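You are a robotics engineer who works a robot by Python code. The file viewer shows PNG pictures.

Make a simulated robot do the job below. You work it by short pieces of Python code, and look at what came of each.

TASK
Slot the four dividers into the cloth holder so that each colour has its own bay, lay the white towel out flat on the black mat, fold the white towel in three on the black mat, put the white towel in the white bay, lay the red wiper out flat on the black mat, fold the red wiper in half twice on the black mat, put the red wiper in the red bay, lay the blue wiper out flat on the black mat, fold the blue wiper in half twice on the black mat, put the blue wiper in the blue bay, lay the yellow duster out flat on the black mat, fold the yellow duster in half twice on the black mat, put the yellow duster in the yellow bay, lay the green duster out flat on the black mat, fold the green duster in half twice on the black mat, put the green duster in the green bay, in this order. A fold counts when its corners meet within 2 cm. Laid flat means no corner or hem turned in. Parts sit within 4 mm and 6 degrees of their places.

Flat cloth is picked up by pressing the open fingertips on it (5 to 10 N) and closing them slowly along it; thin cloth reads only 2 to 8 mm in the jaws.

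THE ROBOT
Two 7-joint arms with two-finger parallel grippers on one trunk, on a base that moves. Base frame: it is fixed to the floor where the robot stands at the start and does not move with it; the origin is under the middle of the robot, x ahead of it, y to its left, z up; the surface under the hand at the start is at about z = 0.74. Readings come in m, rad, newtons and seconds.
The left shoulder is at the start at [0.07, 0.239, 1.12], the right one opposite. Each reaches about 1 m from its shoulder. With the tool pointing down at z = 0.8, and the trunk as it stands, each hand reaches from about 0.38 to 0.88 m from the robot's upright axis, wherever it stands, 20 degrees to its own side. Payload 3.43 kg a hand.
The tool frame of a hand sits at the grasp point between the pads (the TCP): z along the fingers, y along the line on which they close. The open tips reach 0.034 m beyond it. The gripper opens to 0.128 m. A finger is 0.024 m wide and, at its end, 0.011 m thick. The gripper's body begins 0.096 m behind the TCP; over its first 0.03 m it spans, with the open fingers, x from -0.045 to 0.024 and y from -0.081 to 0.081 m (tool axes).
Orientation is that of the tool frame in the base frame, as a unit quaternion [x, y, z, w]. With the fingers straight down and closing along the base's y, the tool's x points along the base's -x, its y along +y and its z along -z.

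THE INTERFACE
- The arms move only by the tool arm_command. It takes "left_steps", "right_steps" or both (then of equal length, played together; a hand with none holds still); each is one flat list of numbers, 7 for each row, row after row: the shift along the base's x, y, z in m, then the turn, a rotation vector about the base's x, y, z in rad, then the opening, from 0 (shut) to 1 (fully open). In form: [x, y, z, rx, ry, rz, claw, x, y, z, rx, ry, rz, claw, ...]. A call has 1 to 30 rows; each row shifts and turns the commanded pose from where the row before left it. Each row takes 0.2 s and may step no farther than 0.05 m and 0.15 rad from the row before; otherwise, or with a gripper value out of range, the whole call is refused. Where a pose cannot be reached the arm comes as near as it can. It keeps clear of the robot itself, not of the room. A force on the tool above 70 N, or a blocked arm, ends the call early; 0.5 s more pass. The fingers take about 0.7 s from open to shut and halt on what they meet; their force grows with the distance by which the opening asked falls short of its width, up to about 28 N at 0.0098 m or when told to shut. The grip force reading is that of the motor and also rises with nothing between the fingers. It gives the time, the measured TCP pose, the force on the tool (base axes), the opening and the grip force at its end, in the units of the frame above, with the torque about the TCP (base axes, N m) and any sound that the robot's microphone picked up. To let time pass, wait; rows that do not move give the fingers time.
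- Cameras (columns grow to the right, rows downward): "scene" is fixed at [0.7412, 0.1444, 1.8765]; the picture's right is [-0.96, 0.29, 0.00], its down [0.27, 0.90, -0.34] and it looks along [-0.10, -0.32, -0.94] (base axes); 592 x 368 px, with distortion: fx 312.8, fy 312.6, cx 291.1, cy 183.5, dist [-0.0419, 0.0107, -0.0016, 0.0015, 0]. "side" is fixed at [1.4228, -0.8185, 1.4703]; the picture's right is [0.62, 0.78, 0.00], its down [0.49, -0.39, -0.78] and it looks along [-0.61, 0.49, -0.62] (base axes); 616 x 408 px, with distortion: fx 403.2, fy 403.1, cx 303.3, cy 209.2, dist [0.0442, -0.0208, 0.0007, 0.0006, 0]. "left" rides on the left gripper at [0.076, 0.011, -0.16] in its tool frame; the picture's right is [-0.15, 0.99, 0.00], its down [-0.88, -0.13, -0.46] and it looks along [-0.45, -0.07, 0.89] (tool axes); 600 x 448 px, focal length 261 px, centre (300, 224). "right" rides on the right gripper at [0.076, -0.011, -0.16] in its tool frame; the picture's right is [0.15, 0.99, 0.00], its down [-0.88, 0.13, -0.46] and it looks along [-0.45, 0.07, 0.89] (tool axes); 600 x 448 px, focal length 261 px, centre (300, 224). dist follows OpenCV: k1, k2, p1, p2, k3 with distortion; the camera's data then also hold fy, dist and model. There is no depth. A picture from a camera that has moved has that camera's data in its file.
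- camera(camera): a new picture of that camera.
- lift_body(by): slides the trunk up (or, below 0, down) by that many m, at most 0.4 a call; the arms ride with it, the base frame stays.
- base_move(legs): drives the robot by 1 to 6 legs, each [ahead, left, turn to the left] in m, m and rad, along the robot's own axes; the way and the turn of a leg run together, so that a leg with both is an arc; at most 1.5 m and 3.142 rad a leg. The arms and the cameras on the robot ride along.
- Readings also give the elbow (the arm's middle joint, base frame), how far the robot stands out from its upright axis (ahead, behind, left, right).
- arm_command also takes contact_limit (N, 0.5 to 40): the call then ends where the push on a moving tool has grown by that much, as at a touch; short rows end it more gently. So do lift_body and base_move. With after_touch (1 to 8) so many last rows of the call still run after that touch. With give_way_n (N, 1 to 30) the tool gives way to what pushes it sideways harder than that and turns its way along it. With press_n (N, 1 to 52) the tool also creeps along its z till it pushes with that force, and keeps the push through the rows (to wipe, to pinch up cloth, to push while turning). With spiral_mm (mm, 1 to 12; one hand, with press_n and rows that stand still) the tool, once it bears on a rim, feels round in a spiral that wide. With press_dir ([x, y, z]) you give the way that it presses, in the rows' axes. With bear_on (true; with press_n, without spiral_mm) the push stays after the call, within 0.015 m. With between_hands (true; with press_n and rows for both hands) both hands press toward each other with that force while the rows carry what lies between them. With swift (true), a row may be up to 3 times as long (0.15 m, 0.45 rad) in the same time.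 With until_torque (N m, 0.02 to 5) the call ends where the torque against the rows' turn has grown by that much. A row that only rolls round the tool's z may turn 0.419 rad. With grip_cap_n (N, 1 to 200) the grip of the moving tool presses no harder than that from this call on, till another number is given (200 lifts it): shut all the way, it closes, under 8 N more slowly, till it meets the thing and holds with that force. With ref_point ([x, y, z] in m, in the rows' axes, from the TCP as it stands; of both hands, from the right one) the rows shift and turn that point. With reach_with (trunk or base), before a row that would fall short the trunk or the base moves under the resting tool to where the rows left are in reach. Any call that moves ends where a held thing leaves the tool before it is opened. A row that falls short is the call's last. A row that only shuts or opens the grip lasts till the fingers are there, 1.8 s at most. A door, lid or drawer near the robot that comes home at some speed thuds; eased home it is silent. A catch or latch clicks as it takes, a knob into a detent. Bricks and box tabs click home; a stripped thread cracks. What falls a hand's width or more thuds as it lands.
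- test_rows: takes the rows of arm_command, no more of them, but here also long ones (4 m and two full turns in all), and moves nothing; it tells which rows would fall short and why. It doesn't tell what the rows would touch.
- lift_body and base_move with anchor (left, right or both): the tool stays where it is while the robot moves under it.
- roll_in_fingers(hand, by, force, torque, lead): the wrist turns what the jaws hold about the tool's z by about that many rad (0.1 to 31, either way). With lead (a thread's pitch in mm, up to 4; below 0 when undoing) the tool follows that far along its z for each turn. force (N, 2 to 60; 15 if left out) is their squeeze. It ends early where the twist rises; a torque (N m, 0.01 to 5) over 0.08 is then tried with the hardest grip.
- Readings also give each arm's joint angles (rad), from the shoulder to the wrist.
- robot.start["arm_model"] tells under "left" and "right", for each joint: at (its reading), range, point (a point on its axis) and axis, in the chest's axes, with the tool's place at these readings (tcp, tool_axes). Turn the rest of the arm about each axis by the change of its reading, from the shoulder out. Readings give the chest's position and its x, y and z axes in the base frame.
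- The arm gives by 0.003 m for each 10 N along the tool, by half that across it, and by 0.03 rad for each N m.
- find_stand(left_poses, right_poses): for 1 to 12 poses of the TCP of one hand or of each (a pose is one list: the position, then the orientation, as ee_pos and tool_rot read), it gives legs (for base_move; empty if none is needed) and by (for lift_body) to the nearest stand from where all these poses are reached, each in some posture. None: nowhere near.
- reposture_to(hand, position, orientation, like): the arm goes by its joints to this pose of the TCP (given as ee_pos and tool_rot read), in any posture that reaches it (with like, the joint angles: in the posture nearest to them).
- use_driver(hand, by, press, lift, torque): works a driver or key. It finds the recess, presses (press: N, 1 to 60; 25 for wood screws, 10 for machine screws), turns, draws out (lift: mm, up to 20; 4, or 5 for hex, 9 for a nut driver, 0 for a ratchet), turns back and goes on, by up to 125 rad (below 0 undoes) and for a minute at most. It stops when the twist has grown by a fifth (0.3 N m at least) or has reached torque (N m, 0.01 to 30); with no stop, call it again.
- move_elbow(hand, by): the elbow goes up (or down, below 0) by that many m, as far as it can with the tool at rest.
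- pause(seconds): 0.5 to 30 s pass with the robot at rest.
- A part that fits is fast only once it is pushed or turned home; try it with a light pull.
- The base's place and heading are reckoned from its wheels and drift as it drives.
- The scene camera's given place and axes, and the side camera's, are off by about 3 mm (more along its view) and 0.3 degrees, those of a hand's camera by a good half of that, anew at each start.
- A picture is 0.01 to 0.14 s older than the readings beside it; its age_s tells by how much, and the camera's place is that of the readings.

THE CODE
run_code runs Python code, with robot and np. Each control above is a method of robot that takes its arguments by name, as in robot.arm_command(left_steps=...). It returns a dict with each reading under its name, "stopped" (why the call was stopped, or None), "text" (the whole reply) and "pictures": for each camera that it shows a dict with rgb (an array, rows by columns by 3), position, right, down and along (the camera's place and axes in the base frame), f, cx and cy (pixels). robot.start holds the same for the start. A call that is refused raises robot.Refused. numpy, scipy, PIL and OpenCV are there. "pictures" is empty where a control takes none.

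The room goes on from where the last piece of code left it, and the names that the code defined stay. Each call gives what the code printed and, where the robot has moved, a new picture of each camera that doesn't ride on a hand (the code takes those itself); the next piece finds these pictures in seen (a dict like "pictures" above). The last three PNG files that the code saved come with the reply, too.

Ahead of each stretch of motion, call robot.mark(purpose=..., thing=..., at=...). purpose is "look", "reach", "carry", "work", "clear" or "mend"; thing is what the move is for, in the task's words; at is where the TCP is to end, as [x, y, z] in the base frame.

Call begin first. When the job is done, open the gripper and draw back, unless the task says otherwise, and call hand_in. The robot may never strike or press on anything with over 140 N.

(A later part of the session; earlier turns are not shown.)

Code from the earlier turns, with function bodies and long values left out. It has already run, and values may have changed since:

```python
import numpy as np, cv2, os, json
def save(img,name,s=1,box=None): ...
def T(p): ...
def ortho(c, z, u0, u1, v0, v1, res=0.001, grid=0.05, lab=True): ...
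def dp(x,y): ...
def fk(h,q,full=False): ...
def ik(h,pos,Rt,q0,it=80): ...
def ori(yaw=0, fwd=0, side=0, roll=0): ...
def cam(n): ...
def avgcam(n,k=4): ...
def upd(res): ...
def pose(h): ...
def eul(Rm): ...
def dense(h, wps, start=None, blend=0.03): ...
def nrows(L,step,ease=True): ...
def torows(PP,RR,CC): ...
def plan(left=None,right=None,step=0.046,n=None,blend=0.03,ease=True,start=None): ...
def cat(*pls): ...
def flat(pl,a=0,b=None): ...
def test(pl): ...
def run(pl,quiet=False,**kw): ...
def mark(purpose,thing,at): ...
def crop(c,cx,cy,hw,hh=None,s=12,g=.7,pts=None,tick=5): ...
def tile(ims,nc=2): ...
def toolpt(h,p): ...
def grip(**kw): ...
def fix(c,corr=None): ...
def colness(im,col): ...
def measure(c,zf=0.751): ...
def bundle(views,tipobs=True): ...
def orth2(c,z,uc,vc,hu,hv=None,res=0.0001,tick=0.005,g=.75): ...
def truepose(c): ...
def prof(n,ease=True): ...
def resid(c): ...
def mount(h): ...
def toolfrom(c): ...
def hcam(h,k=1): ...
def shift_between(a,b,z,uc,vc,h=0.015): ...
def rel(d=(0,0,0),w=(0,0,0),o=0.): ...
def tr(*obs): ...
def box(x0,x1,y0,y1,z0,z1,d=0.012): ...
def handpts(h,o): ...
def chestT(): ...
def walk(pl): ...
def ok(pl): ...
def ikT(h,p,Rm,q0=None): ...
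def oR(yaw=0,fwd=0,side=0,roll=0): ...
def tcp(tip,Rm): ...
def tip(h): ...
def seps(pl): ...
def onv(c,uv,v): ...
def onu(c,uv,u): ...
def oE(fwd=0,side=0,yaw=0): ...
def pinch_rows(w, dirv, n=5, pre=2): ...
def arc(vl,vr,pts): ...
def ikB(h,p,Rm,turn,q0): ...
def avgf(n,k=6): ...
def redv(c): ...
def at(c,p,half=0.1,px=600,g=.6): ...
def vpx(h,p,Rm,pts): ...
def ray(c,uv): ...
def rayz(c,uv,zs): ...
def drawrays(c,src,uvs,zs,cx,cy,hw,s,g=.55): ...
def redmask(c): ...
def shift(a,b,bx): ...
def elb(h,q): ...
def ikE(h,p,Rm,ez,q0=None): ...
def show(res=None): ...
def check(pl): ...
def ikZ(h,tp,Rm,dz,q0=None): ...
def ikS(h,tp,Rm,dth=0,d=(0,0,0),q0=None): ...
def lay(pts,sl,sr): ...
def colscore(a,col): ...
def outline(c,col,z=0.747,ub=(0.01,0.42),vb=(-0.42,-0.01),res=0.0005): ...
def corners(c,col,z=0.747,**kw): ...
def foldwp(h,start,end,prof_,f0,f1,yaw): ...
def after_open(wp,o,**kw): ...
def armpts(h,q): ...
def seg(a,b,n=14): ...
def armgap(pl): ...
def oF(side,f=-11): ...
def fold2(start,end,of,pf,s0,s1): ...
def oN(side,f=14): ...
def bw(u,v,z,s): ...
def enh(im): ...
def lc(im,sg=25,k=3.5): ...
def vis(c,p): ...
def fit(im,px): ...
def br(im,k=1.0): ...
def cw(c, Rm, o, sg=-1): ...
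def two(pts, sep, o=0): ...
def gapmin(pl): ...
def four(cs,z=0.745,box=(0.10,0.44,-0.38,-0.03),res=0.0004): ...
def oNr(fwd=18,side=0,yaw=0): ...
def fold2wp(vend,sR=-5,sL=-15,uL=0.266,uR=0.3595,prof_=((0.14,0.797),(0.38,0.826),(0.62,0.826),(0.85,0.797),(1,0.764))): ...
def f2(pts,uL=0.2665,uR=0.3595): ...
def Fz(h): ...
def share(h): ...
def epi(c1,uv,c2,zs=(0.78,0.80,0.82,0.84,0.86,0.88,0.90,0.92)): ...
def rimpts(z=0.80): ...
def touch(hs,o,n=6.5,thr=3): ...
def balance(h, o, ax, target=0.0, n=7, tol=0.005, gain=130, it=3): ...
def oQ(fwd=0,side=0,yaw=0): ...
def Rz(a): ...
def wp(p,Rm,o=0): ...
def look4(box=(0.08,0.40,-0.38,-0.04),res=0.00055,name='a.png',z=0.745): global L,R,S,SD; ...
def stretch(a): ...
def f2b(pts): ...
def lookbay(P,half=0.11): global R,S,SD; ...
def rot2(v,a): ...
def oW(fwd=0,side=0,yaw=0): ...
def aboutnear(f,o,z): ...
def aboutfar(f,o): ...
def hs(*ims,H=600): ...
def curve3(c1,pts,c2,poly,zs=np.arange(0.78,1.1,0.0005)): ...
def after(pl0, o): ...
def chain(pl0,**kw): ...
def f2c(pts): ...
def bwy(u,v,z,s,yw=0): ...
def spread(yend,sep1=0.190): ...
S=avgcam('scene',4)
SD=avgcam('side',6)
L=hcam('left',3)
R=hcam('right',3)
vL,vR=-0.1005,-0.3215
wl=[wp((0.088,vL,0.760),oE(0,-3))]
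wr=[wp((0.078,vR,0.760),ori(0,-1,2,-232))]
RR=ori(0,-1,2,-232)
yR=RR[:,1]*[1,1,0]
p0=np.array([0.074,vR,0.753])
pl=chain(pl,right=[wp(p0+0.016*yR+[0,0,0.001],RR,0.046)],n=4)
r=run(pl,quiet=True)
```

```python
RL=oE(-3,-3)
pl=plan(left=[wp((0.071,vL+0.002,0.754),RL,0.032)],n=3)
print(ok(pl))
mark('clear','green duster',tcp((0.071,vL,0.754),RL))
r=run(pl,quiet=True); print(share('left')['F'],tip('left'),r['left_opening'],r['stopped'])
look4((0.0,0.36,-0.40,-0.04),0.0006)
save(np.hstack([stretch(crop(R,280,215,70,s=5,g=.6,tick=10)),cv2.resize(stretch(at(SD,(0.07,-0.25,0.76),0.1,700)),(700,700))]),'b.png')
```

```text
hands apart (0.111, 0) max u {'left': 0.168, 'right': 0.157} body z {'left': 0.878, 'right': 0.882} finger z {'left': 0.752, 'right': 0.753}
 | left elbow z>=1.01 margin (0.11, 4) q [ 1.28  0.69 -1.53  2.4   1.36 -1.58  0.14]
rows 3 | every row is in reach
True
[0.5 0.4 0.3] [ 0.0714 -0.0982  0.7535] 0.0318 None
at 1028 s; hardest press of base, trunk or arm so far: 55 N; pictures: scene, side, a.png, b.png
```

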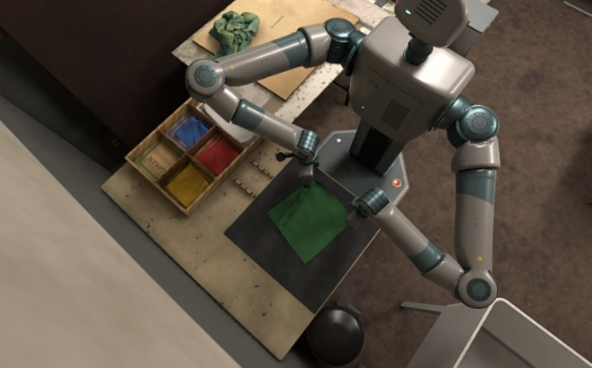

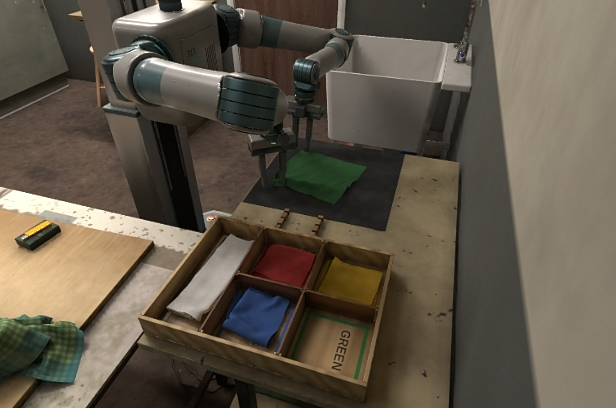

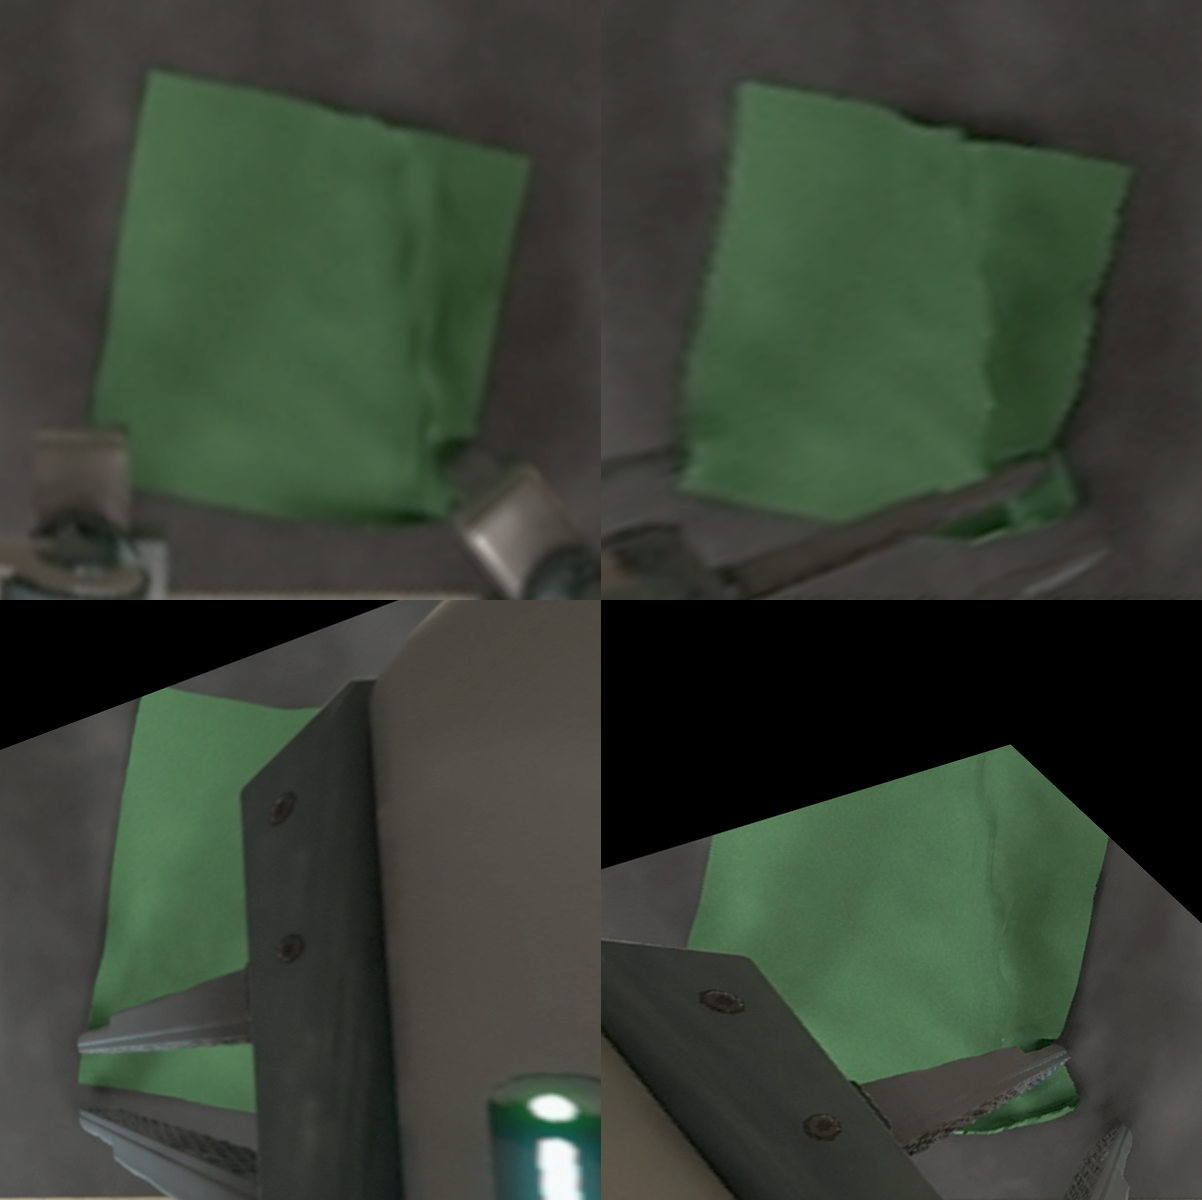

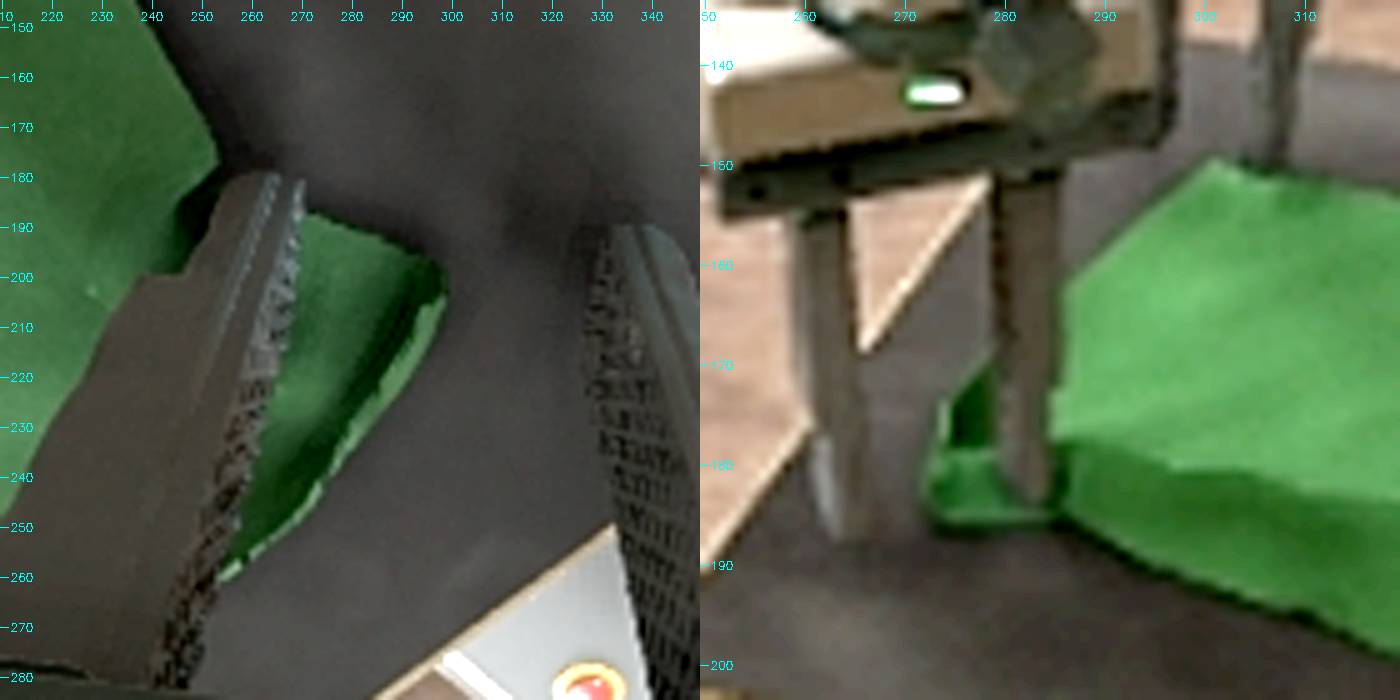

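```python
print(tr((R,(298,203)),(SD,(273,178.5))))
def far_wp(pf,Rm,o):  # pose from the far finger's pad-edge point
    return wp(np.array(pf)+Rm[:,1]*o/2,Rm,o)
pf=tip('right')-pose('right')[1][:,1]*0.023; print(pf)
w=[far_wp((0.060,-0.312,0.751),ori(0,-8,0,-232),0.046),far_wp((0.036,-0.310,0.750),ori(0,-15,0,-232),0.046)]
pl=plan(right=w,n=6); print(ok(pl))
pl=plan(right=[wp((0.05,-0.30,0.80),oE(-3,0,-12),0.03),wp((0.044,-0.295,0.743),oE(1.3,0,-12),0.03)]); print(ok(pl)); print(test(pl)['text'])
print(chestT())
```

```text
(array([ 0.0645, -0.336 ,  0.7794]), [4.1, 0.95])
[ 0.0789 -0.3178  0.7541]
hands apart (0.101, 6) max u {'left': 0.165, 'right': 0.166} body z {'left': 0.877, 'right': 0.859} finger z {'left': 0.751, 'right': 0.745}
 | right elbow z>=1.15 margin (0.11, 4) q [ 1.71  0.43 -2.05  2.32 -1.5   1.11  2.69]
rows 6 | every row is in reach
True
hands apart (0.055, 20) max u {'left': 0.165, 'right': 0.173} body z {'left': 0.877, 'right': 0.871} finger z {'left': 0.751, 'right': 0.742}
 | right elbow z>=1.16 margin (0.1, 4) q [ 1.8   0.24 -2.16  2.41 -1.85  1.07  0.81]
rows 20 | every row is in reach
True
rows 20 | every row is in reach
every row is in reach
(array([-0.3058, -0.2325,  1.1087]), array([[ 1.    ,  0.0061,  0.0037],
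       [-0.0061,  1.    ,  0.0003],
       [-0.0038, -0.0004,  1.    ]]))
at 1028 s; hardest press of base, trunk or arm so far: 55 N; pictures: scene, side
```

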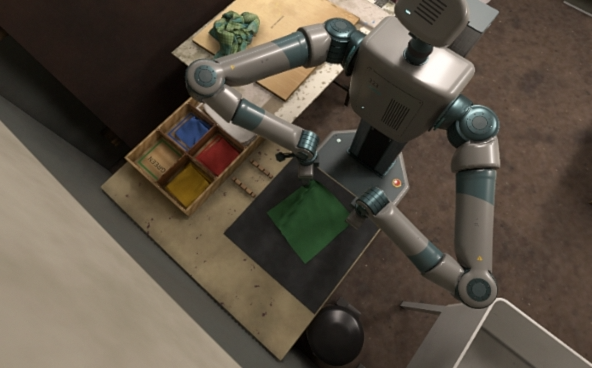

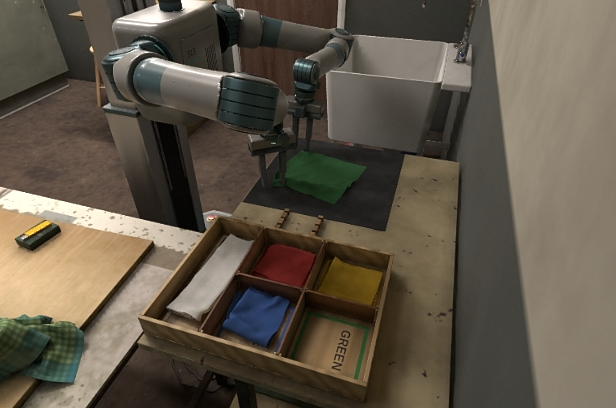

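```python
w=[far_wp((0.060,-0.313,0.752),ori(0,-6,0,-232),0.046),far_wp((0.034,-0.311,0.7515),ori(0,-12,0,-232),0.046),far_wp((0.022,-0.311,0.762),ori(0,-14,0,-228),0.046)]
pl=plan(right=w,left=[wp((0.074,-0.098,0.785),oE(-1,-2,-6),0.030)],n=8,blend=0.008); print(ok(pl))
mark('work','green duster',w[-1][0])
r=run(pl,quiet=True); print(share('right')['F'],tip('right'),r['stopped'])
look4((0.0,0.36,-0.40,-0.04),0.0006)
save(np.hstack([stretch(crop(R,260,205,70,s=5,g=.6,tick=10)),cv2.resize(stretch(at(SD,(0.12,-0.25,0.76),0.14,700)),(700,700))]),'b.png')
```

```text
hands apart (0.098, 7) max u {'left': 0.165, 'right': 0.157} body z {'left': 0.877, 'right': 0.866} finger z {'left': 0.751, 'right': 0.748}
 | left elbow z>=1.01 margin (0.08, 4) q [ 1.35  0.67 -1.51  2.43  1.41 -1.62  0.08] | right elbow z>=1.15 margin (0.11, 4) q [ 1.73  0.43 -2.04  2.38 -1.51  1.11  2.68]
rows 8 | every row is in reach
True
[-0.3 -0.4  0.8] [ 0.0055 -0.3266  0.7656] None
at 1030 s; hardest press of base, trunk or arm so far: 55 N; pictures: scene, side, a.png, b.png
```

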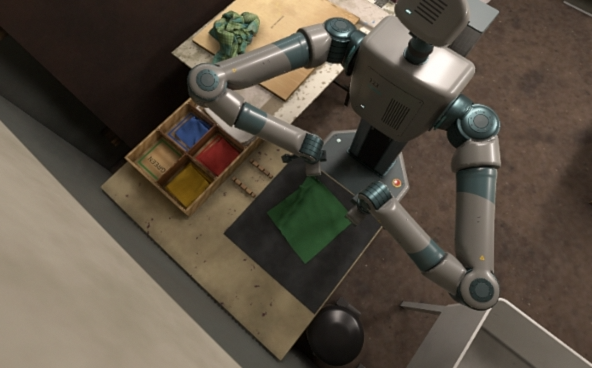

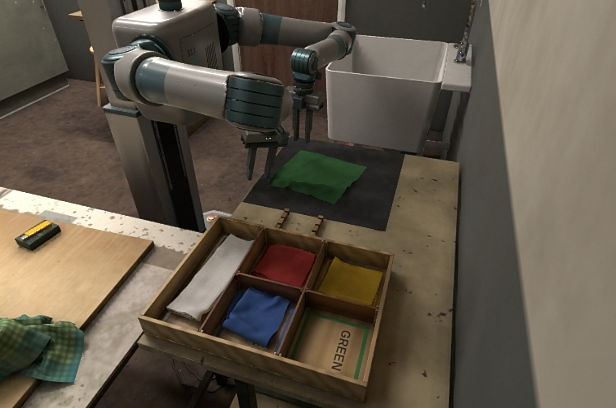

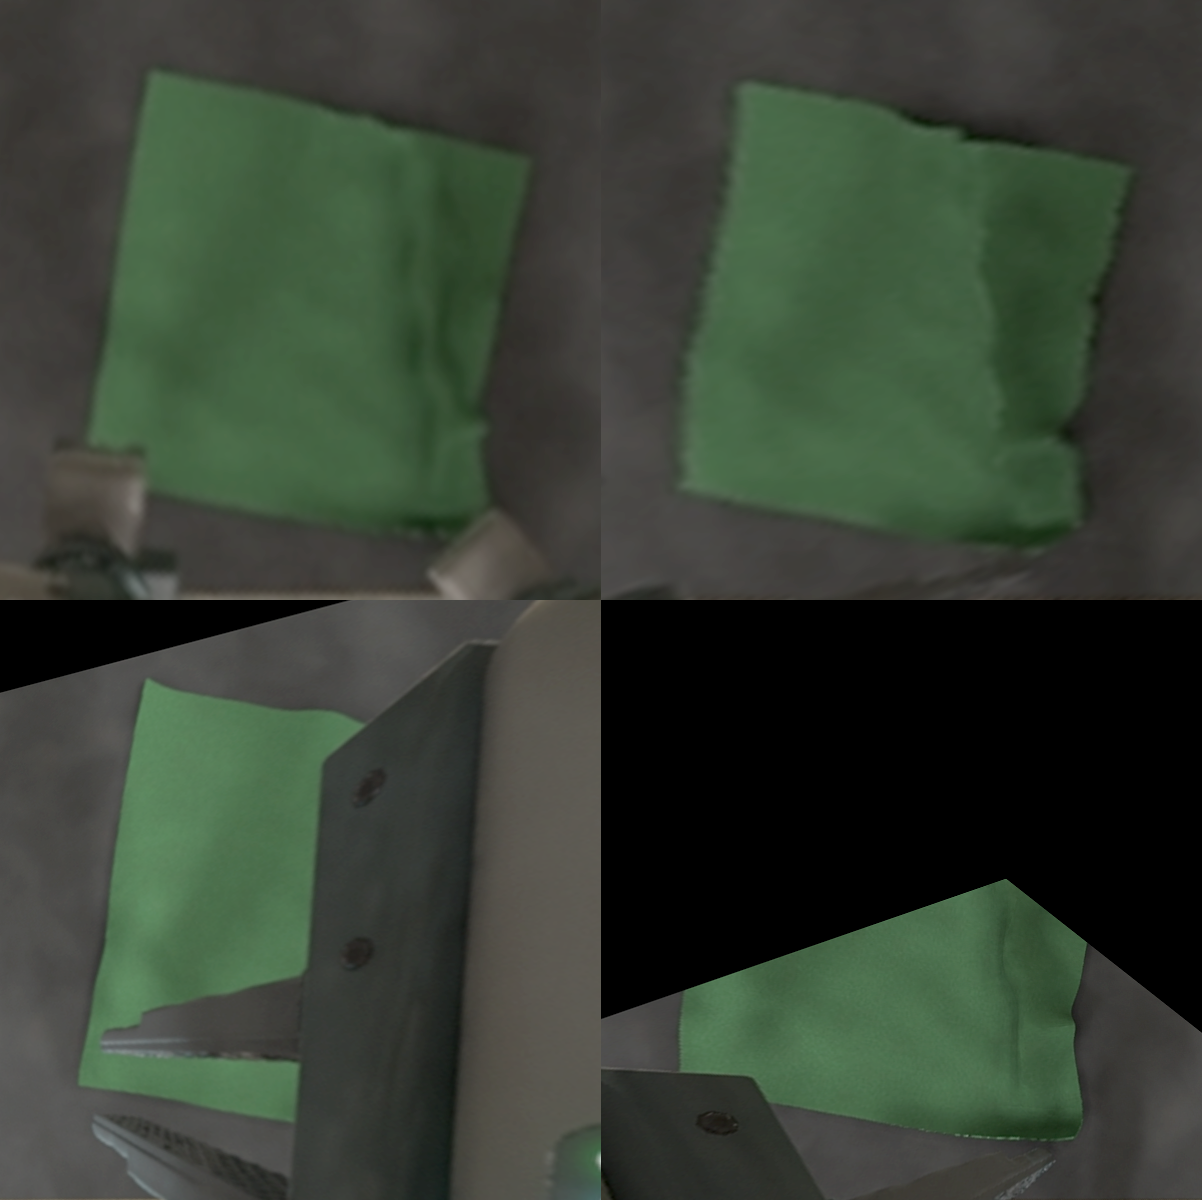

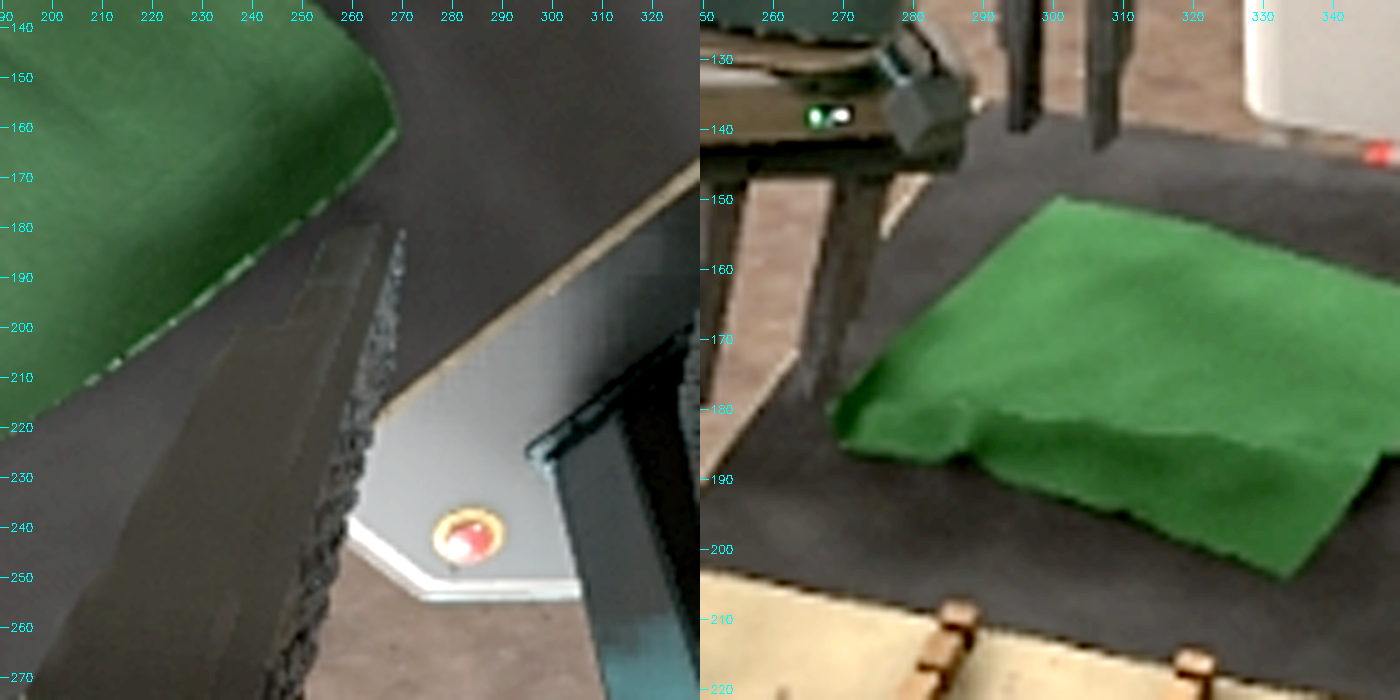

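```python
for c,n in ((S,'S'),(SD,'SD')):
    try: print(n,corners(c,'green',0.745))
    except Exception as e: print(n,e)
save(np.hstack([stretch(ortho(fix(R),0.745,0.01,0.19,-0.39,-0.21,0.0003,0.01)),stretch(ortho(S,0.745,0.0,0.30,-0.45,-0.15,0.0005,0.02))]),'a.png')
```

```text
S {'NL': array([ 0.095, -0.093]), 'NR': array([ 0.0525, -0.3275]), 'FL': array([ 0.3155, -0.13  ]), 'FR': array([ 0.263 , -0.3545])}
SD {'NL': array([ 0.067 , -0.0895]), 'NR': array([ 0.045, -0.322]), 'FL': array([ 0.308, -0.124]), 'FR': array([ 0.259, -0.353])}
at 1030 s; hardest press of base, trunk or arm so far: 55 N; pictures: a.png
```

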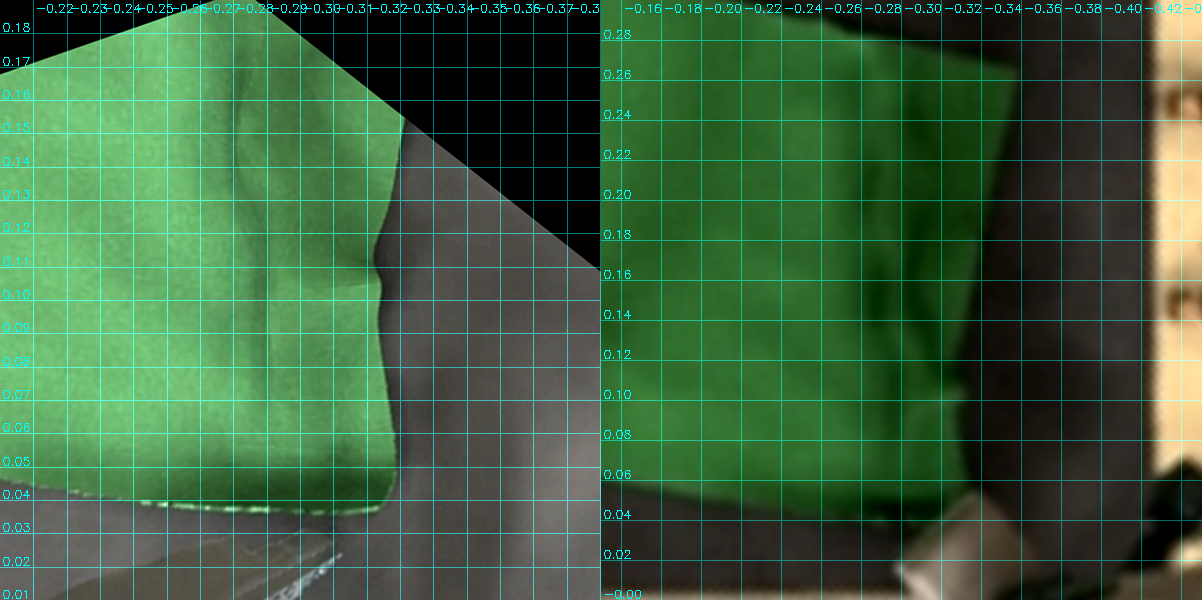

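```python
Rs=oE(1.0,0,-13); c0=np.array([0.186,-0.3265,0.7525])
pl=plan(right=[wp((0.03,-0.335,0.80),ori(0,-8,0,-205),0.06),wp((0.15,-0.335,0.80),oE(1,0,-35),0.105),wp(c0+[0,0,0.022],Rs,0.109),wp(c0,Rs,0.109)],blend=0.025)
print(ok(pl),len(pl['right']),gapmin(cat(pl,{'left':[rel(o=0.03)]})))
mark('reach','green duster',tcp(c0,Rs))
r=run(pl,quiet=True); print(tip('right'),r['stopped'],share('right'))
R=hcam('right',3); S=avgcam('scene',4)
save(np.hstack([stretch(ortho(fix(R),0.745,0.0,0.30,-0.45,-0.15,0.0005,0.02)),stretch(ortho(S,0.745,0.0,0.30,-0.45,-0.15,0.0005,0.02))]),'a.png')
```

```text
hands apart (0.076, 19) max u {'left': 0.166, 'right': 0.271} body z {'left': 0.911, 'right': 0.873} finger z {'left': 0.783, 'right': 0.751}
 | right elbow z>=1.16 margin (0.1, 4) q [ 1.74  0.44 -2.04  2.06 -1.64  1.15  0.25]
rows 19 | every row is in reach
True 19 0.0764322720429435
[ 0.1853 -0.3251  0.751 ] None {'F': array([-0. , -0.9, -0.6]), 'du': np.float64(0.0306), 'dv': np.float64(-0.0949)}
at 1035 s; hardest press of base, trunk or arm so far: 55 N; pictures: scene, side, a.png
```

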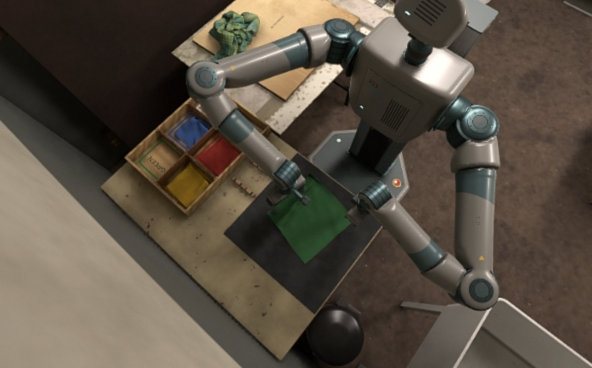

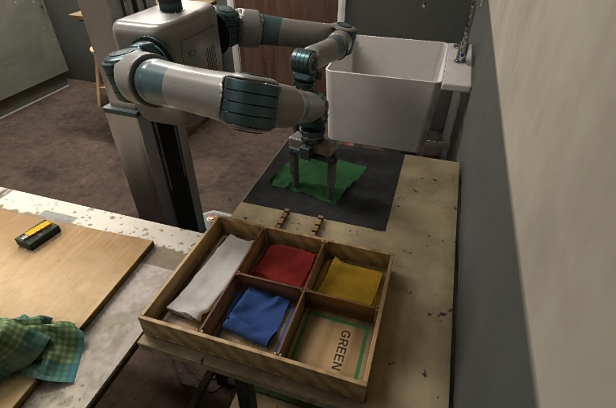

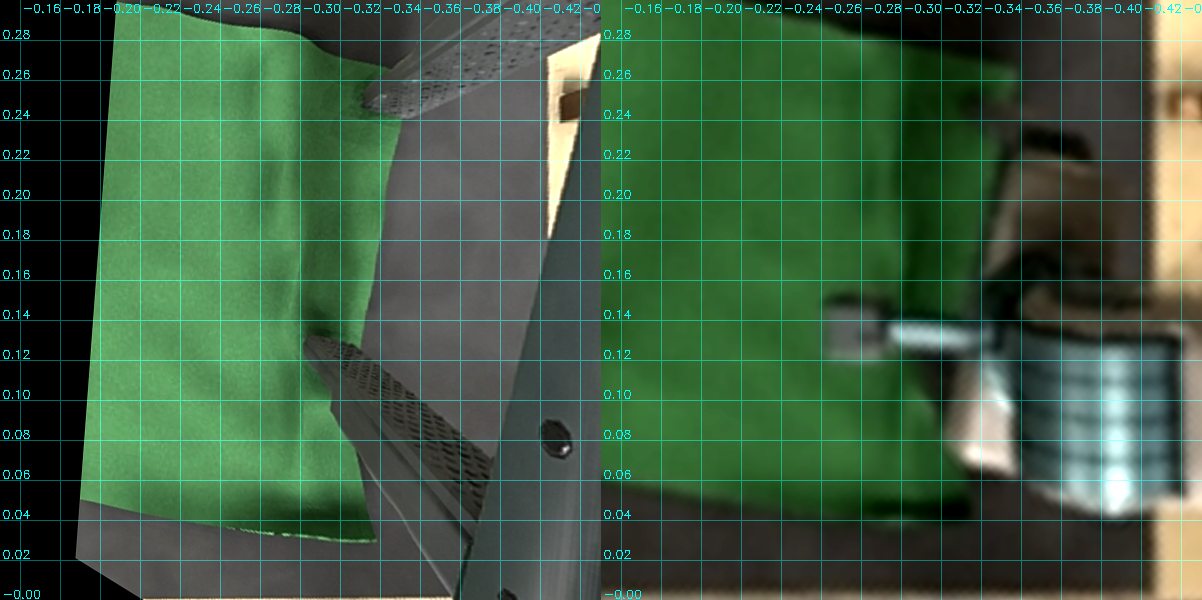

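```python
mark('work','green duster',tcp((0.183,-0.338,0.743),Rs))
touch(['right'],0.109,n=5,thr=2.5)
```

```text
right {'F': array([0.1, 0.2, 5.8]), 'du': np.float64(-0.0633), 'dv': np.float64(0.011)} [ 0.1858 -0.3249  0.7441]
at 1037 s; hardest press of base, trunk or arm so far: 55 N; pictures: scene, side
```

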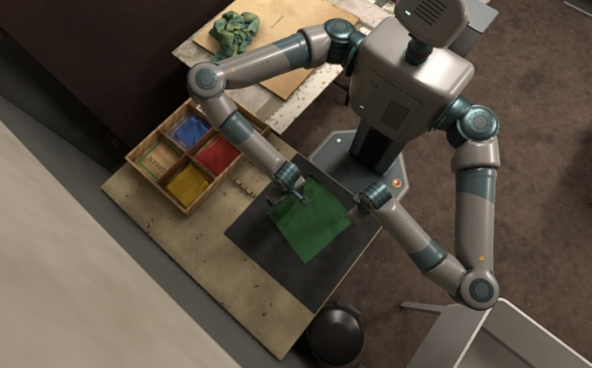

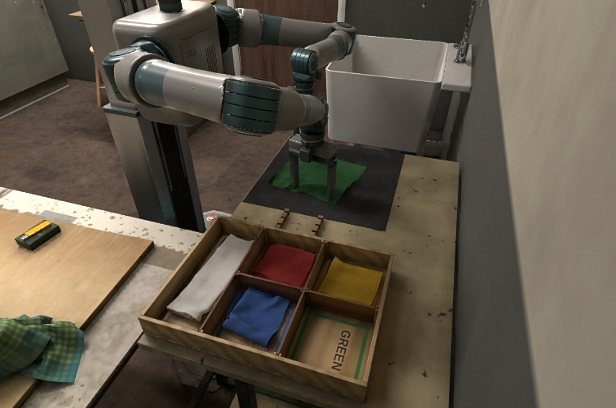

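```python
dv=np.array([-0.22,-0.975,0])
rows=[rel(w=(0,1.1,0),o=0.109),rel(o=0.109)]+[rel(dv*0.0034,w=(0,0,0.5),o=0.109)]*4+[rel(o=0.109)]
r=run({'right':rows},quiet=True,press_n=4.5,press_dir=[0,0,-1]); print(share('right'),tip('right'))
R=hcam('right',3); S=avgcam('scene',4); SD=avgcam('side',5)
save(np.hstack([stretch(ortho(fix(R),0.745,0.0,0.30,-0.45,-0.15,0.0005,0.02)),cv2.resize(stretch(at(SD,(0.17,-0.25,0.76),0.16,700)),(600,600))]),'a.png')
```

```text
{'F': array([1.1, 2.6, 4. ]), 'du': np.float64(-0.0015), 'dv': np.float64(0.0082)} [ 0.1831 -0.3367  0.7441]
at 1039 s; hardest press of base, trunk or arm so far: 55 N; pictures: scene, side, a.png
```

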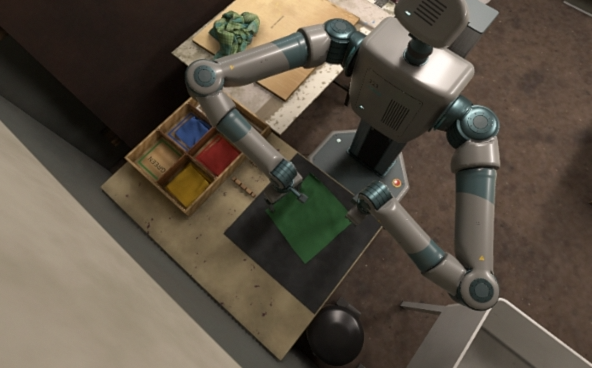

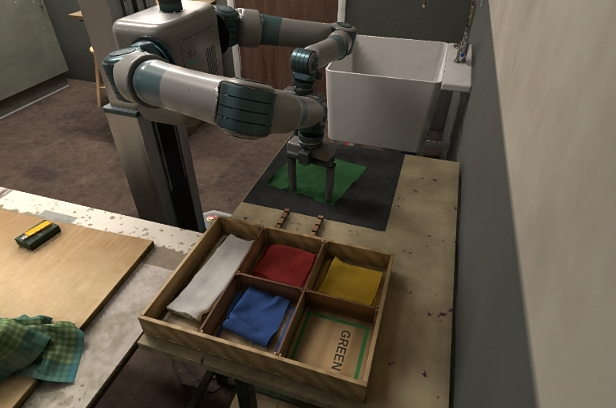

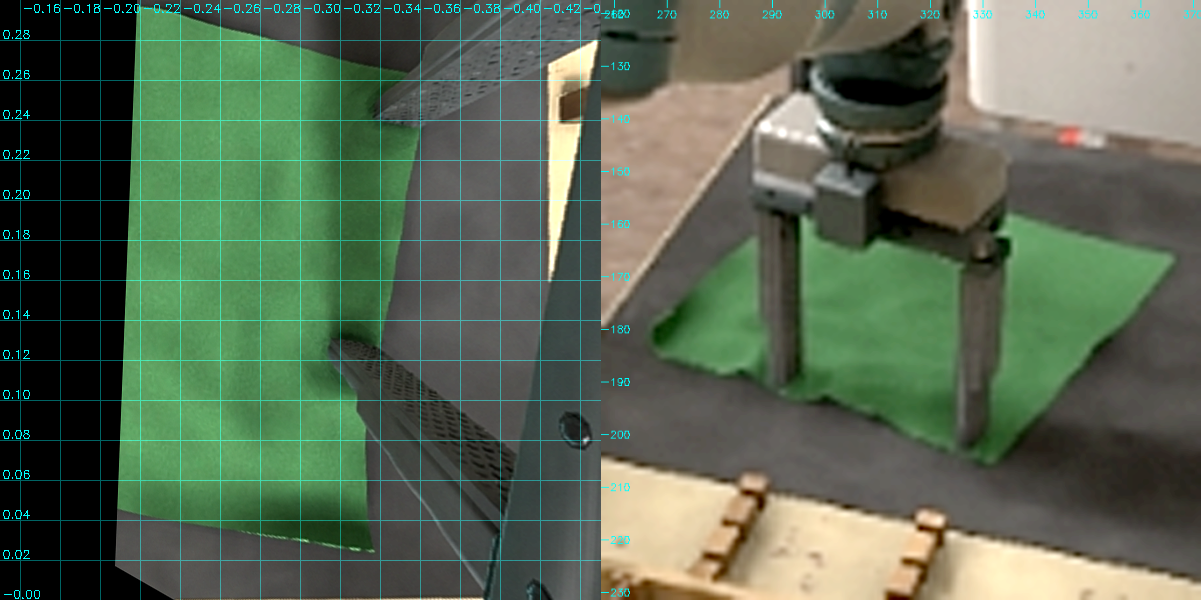

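```python
t0=tip('right')
pl=plan(right=[wp(t0+[0,0,0.025],oE(0.5,0,-11),0.109),wp((0.09,-0.32,0.79),oE(0.5,0,-10),0.04),wp((0.05,-0.312,0.785),oE(0.5,0,-9),0.030)],blend=0.02,n=8)
print(ok(pl))
mark('reach','green duster',tcp((0.047,-0.312,0.745),oE(0.5,0,-9)))
r=run(pl,quiet=True); upd(robot.pause(seconds=0.6))
look4((0.0,0.36,-0.40,-0.04),0.0006)
save(np.hstack([stretch(ortho(fix(R),0.745,0.0,0.15,-0.38,-0.23,0.00025,0.01)),cv2.resize(stretch(at(SD,(0.17,-0.23,0.76),0.17,700)),(600,600))]),'b.png')
for c,n in ((S,'S'),(SD,'SD')): print(n,corners(c,'green',0.745))
```

```text
hands apart (0.072, 7) max u {'left': 0.166, 'right': 0.27} body z {'left': 0.911, 'right': 0.874} finger z {'left': 0.783, 'right': 0.744}
 | right elbow z>=1.15 margin (0.07, 4) q [ 1.79  0.38 -1.99  2.44 -1.71  1.21  0.63]
rows 8 | every row is in reach
True
S {'NL': array([ 0.0945, -0.0925]), 'NR': array([ 0.0445, -0.314 ]), 'FL': array([ 0.3165, -0.131 ]), 'FR': array([ 0.262 , -0.3645])}
SD {'NL': array([ 0.067, -0.09 ]), 'NR': array([ 0.0375, -0.3195]), 'FL': array([ 0.3085, -0.125 ]), 'FR': array([ 0.256 , -0.3645])}
at 1042 s; hardest press of base, trunk or arm so far: 55 N; pictures: scene, side, a.png, b.png
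```

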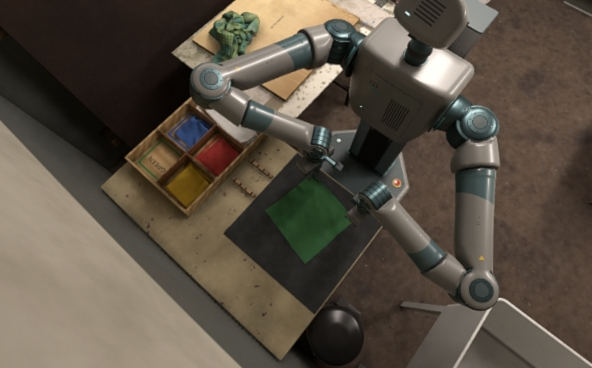

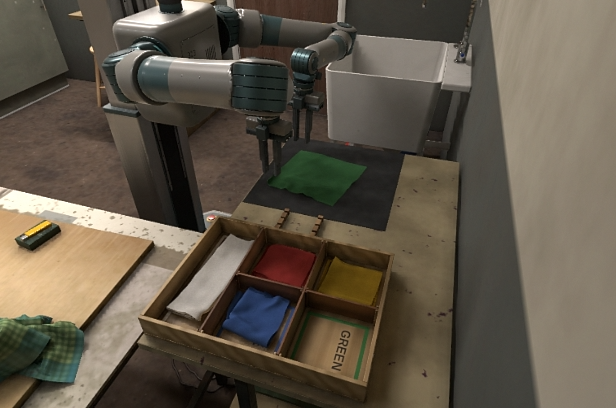

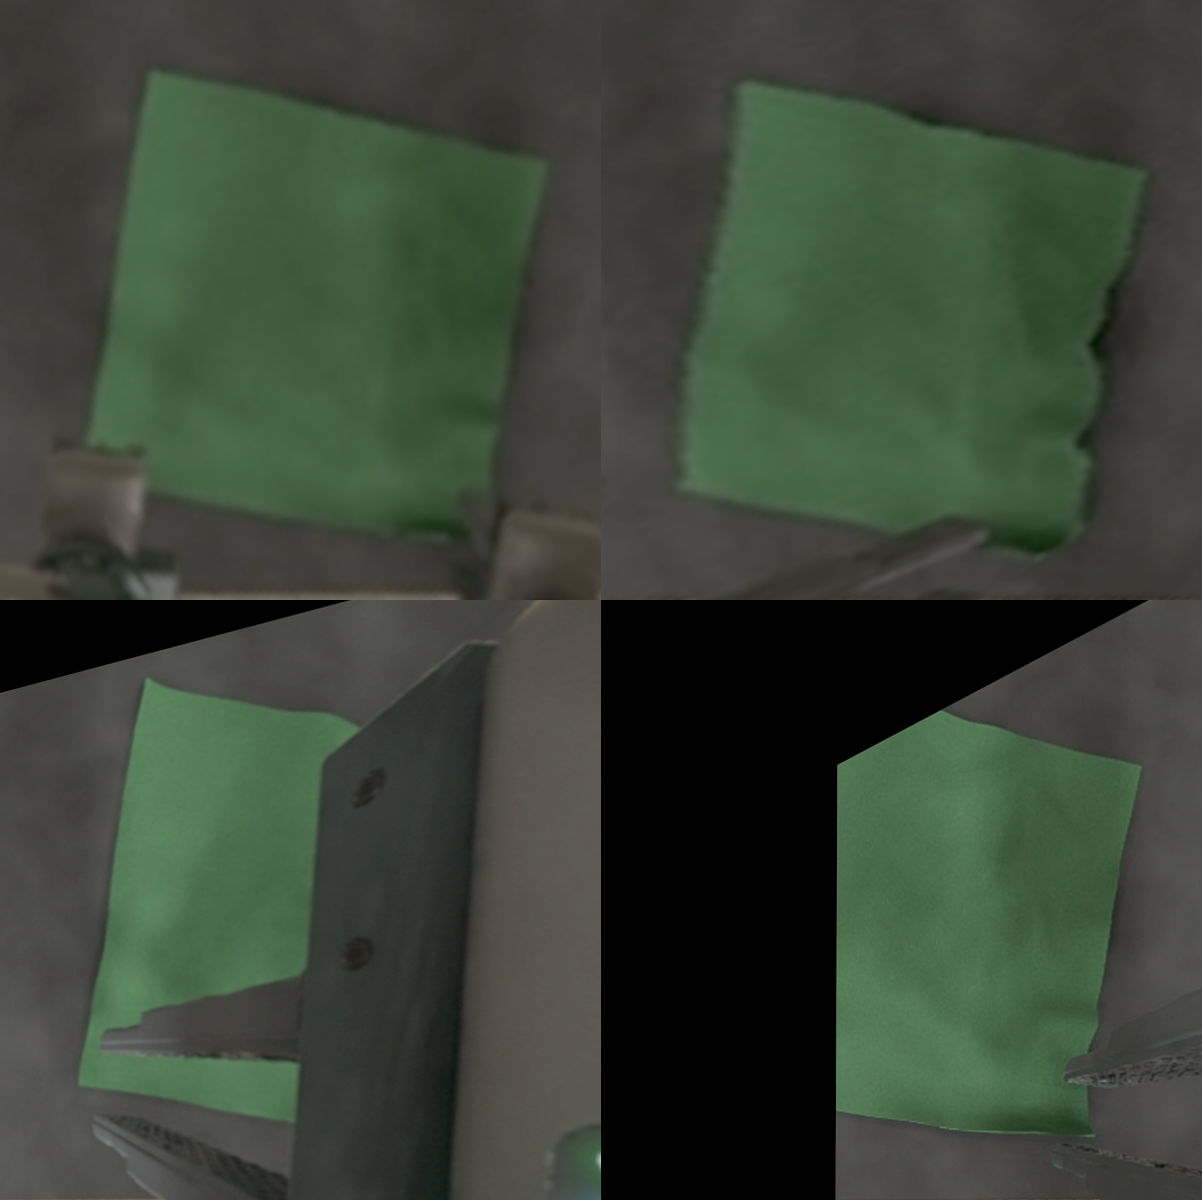

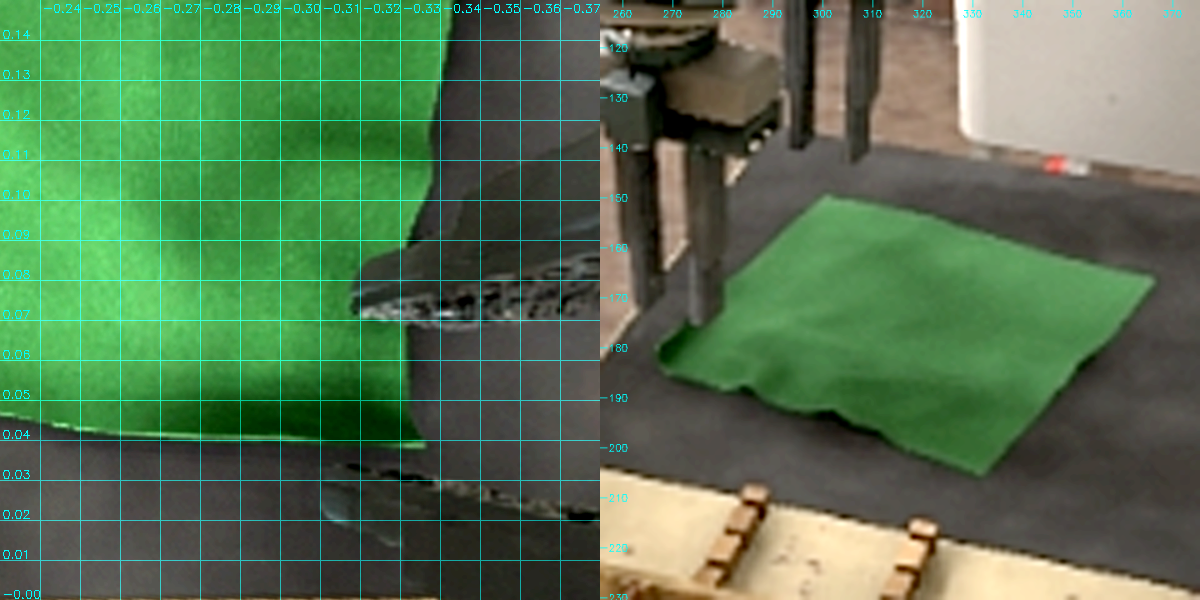

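```python
Rp=oE(1.0,0,-8)
pl=plan(right=[wp((0.080,-0.321,0.762),Rp,0.030),wp((0.074,-0.320,0.751),Rp,0.030),wp((0.057,-0.318,0.7465),Rp,0.030)],blend=0.006,n=6)
print(ok(pl))
mark('work','green duster',tcp((0.05,-0.317,0.744),Rp))
r=run(pl,quiet=True)
du=np.array([-0.99,0.1,0])
r=run({'right':[rel(o=0.03)]*2+[rel(du*0.0025,o=0.03)]*3+[rel(o=0.03)]},quiet=True,press_n=7,press_dir=[0,0,-1]); print(share('right'),tip('right'))
t0=tip('right')
r=run(plan(right=[wp((t0[0]-0.002,t0[1],0.772),Rp,0.030)],n=3),quiet=True); upd(robot.pause(seconds=0.8))
look4((0.0,0.36,-0.40,-0.04),0.0006)
save(np.hstack([stretch(ortho(fix(R),0.745,0.0,0.15,-0.38,-0.23,0.00025,0.01)),cv2.resize(stretch(at(SD,(0.17,-0.23,0.76),0.17,700)),(600,600))]),'b.png')
for c,n in ((S,'S'),(SD,'SD')): print(n,corners(c,'green',0.745))
```

```text
hands apart (0.073, 0) max u {'left': 0.166, 'right': 0.162} body z {'left': 0.911, 'right': 0.875} finger z {'left': 0.783, 'right': 0.746}
 | right elbow z>=1.15 margin (0.07, 4) q [ 1.71  0.39 -2.05  2.41 -1.82  1.2   0.61]
rows 6 | every row is in reach
True
{'F': array([ 5.4, -1.8,  8.1]), 'du': np.float64(-0.0192), 'dv': np.float64(0.0002)} [ 0.0522 -0.3167  0.7429]
S {'NL': array([ 0.0935, -0.093 ]), 'NR': array([ 0.0335, -0.318 ]), 'FL': array([ 0.3155, -0.13  ]), 'FR': array([ 0.262, -0.365])}
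SD {'NL': array([ 0.068 , -0.0885]), 'NR': array([ 0.0275, -0.32  ]), 'FL': array([ 0.3085, -0.125 ]), 'FR': array([ 0.256, -0.364])}
at 1047 s; hardest press of base, trunk or arm so far: 55 N; pictures: scene, side, a.png, b.png
```

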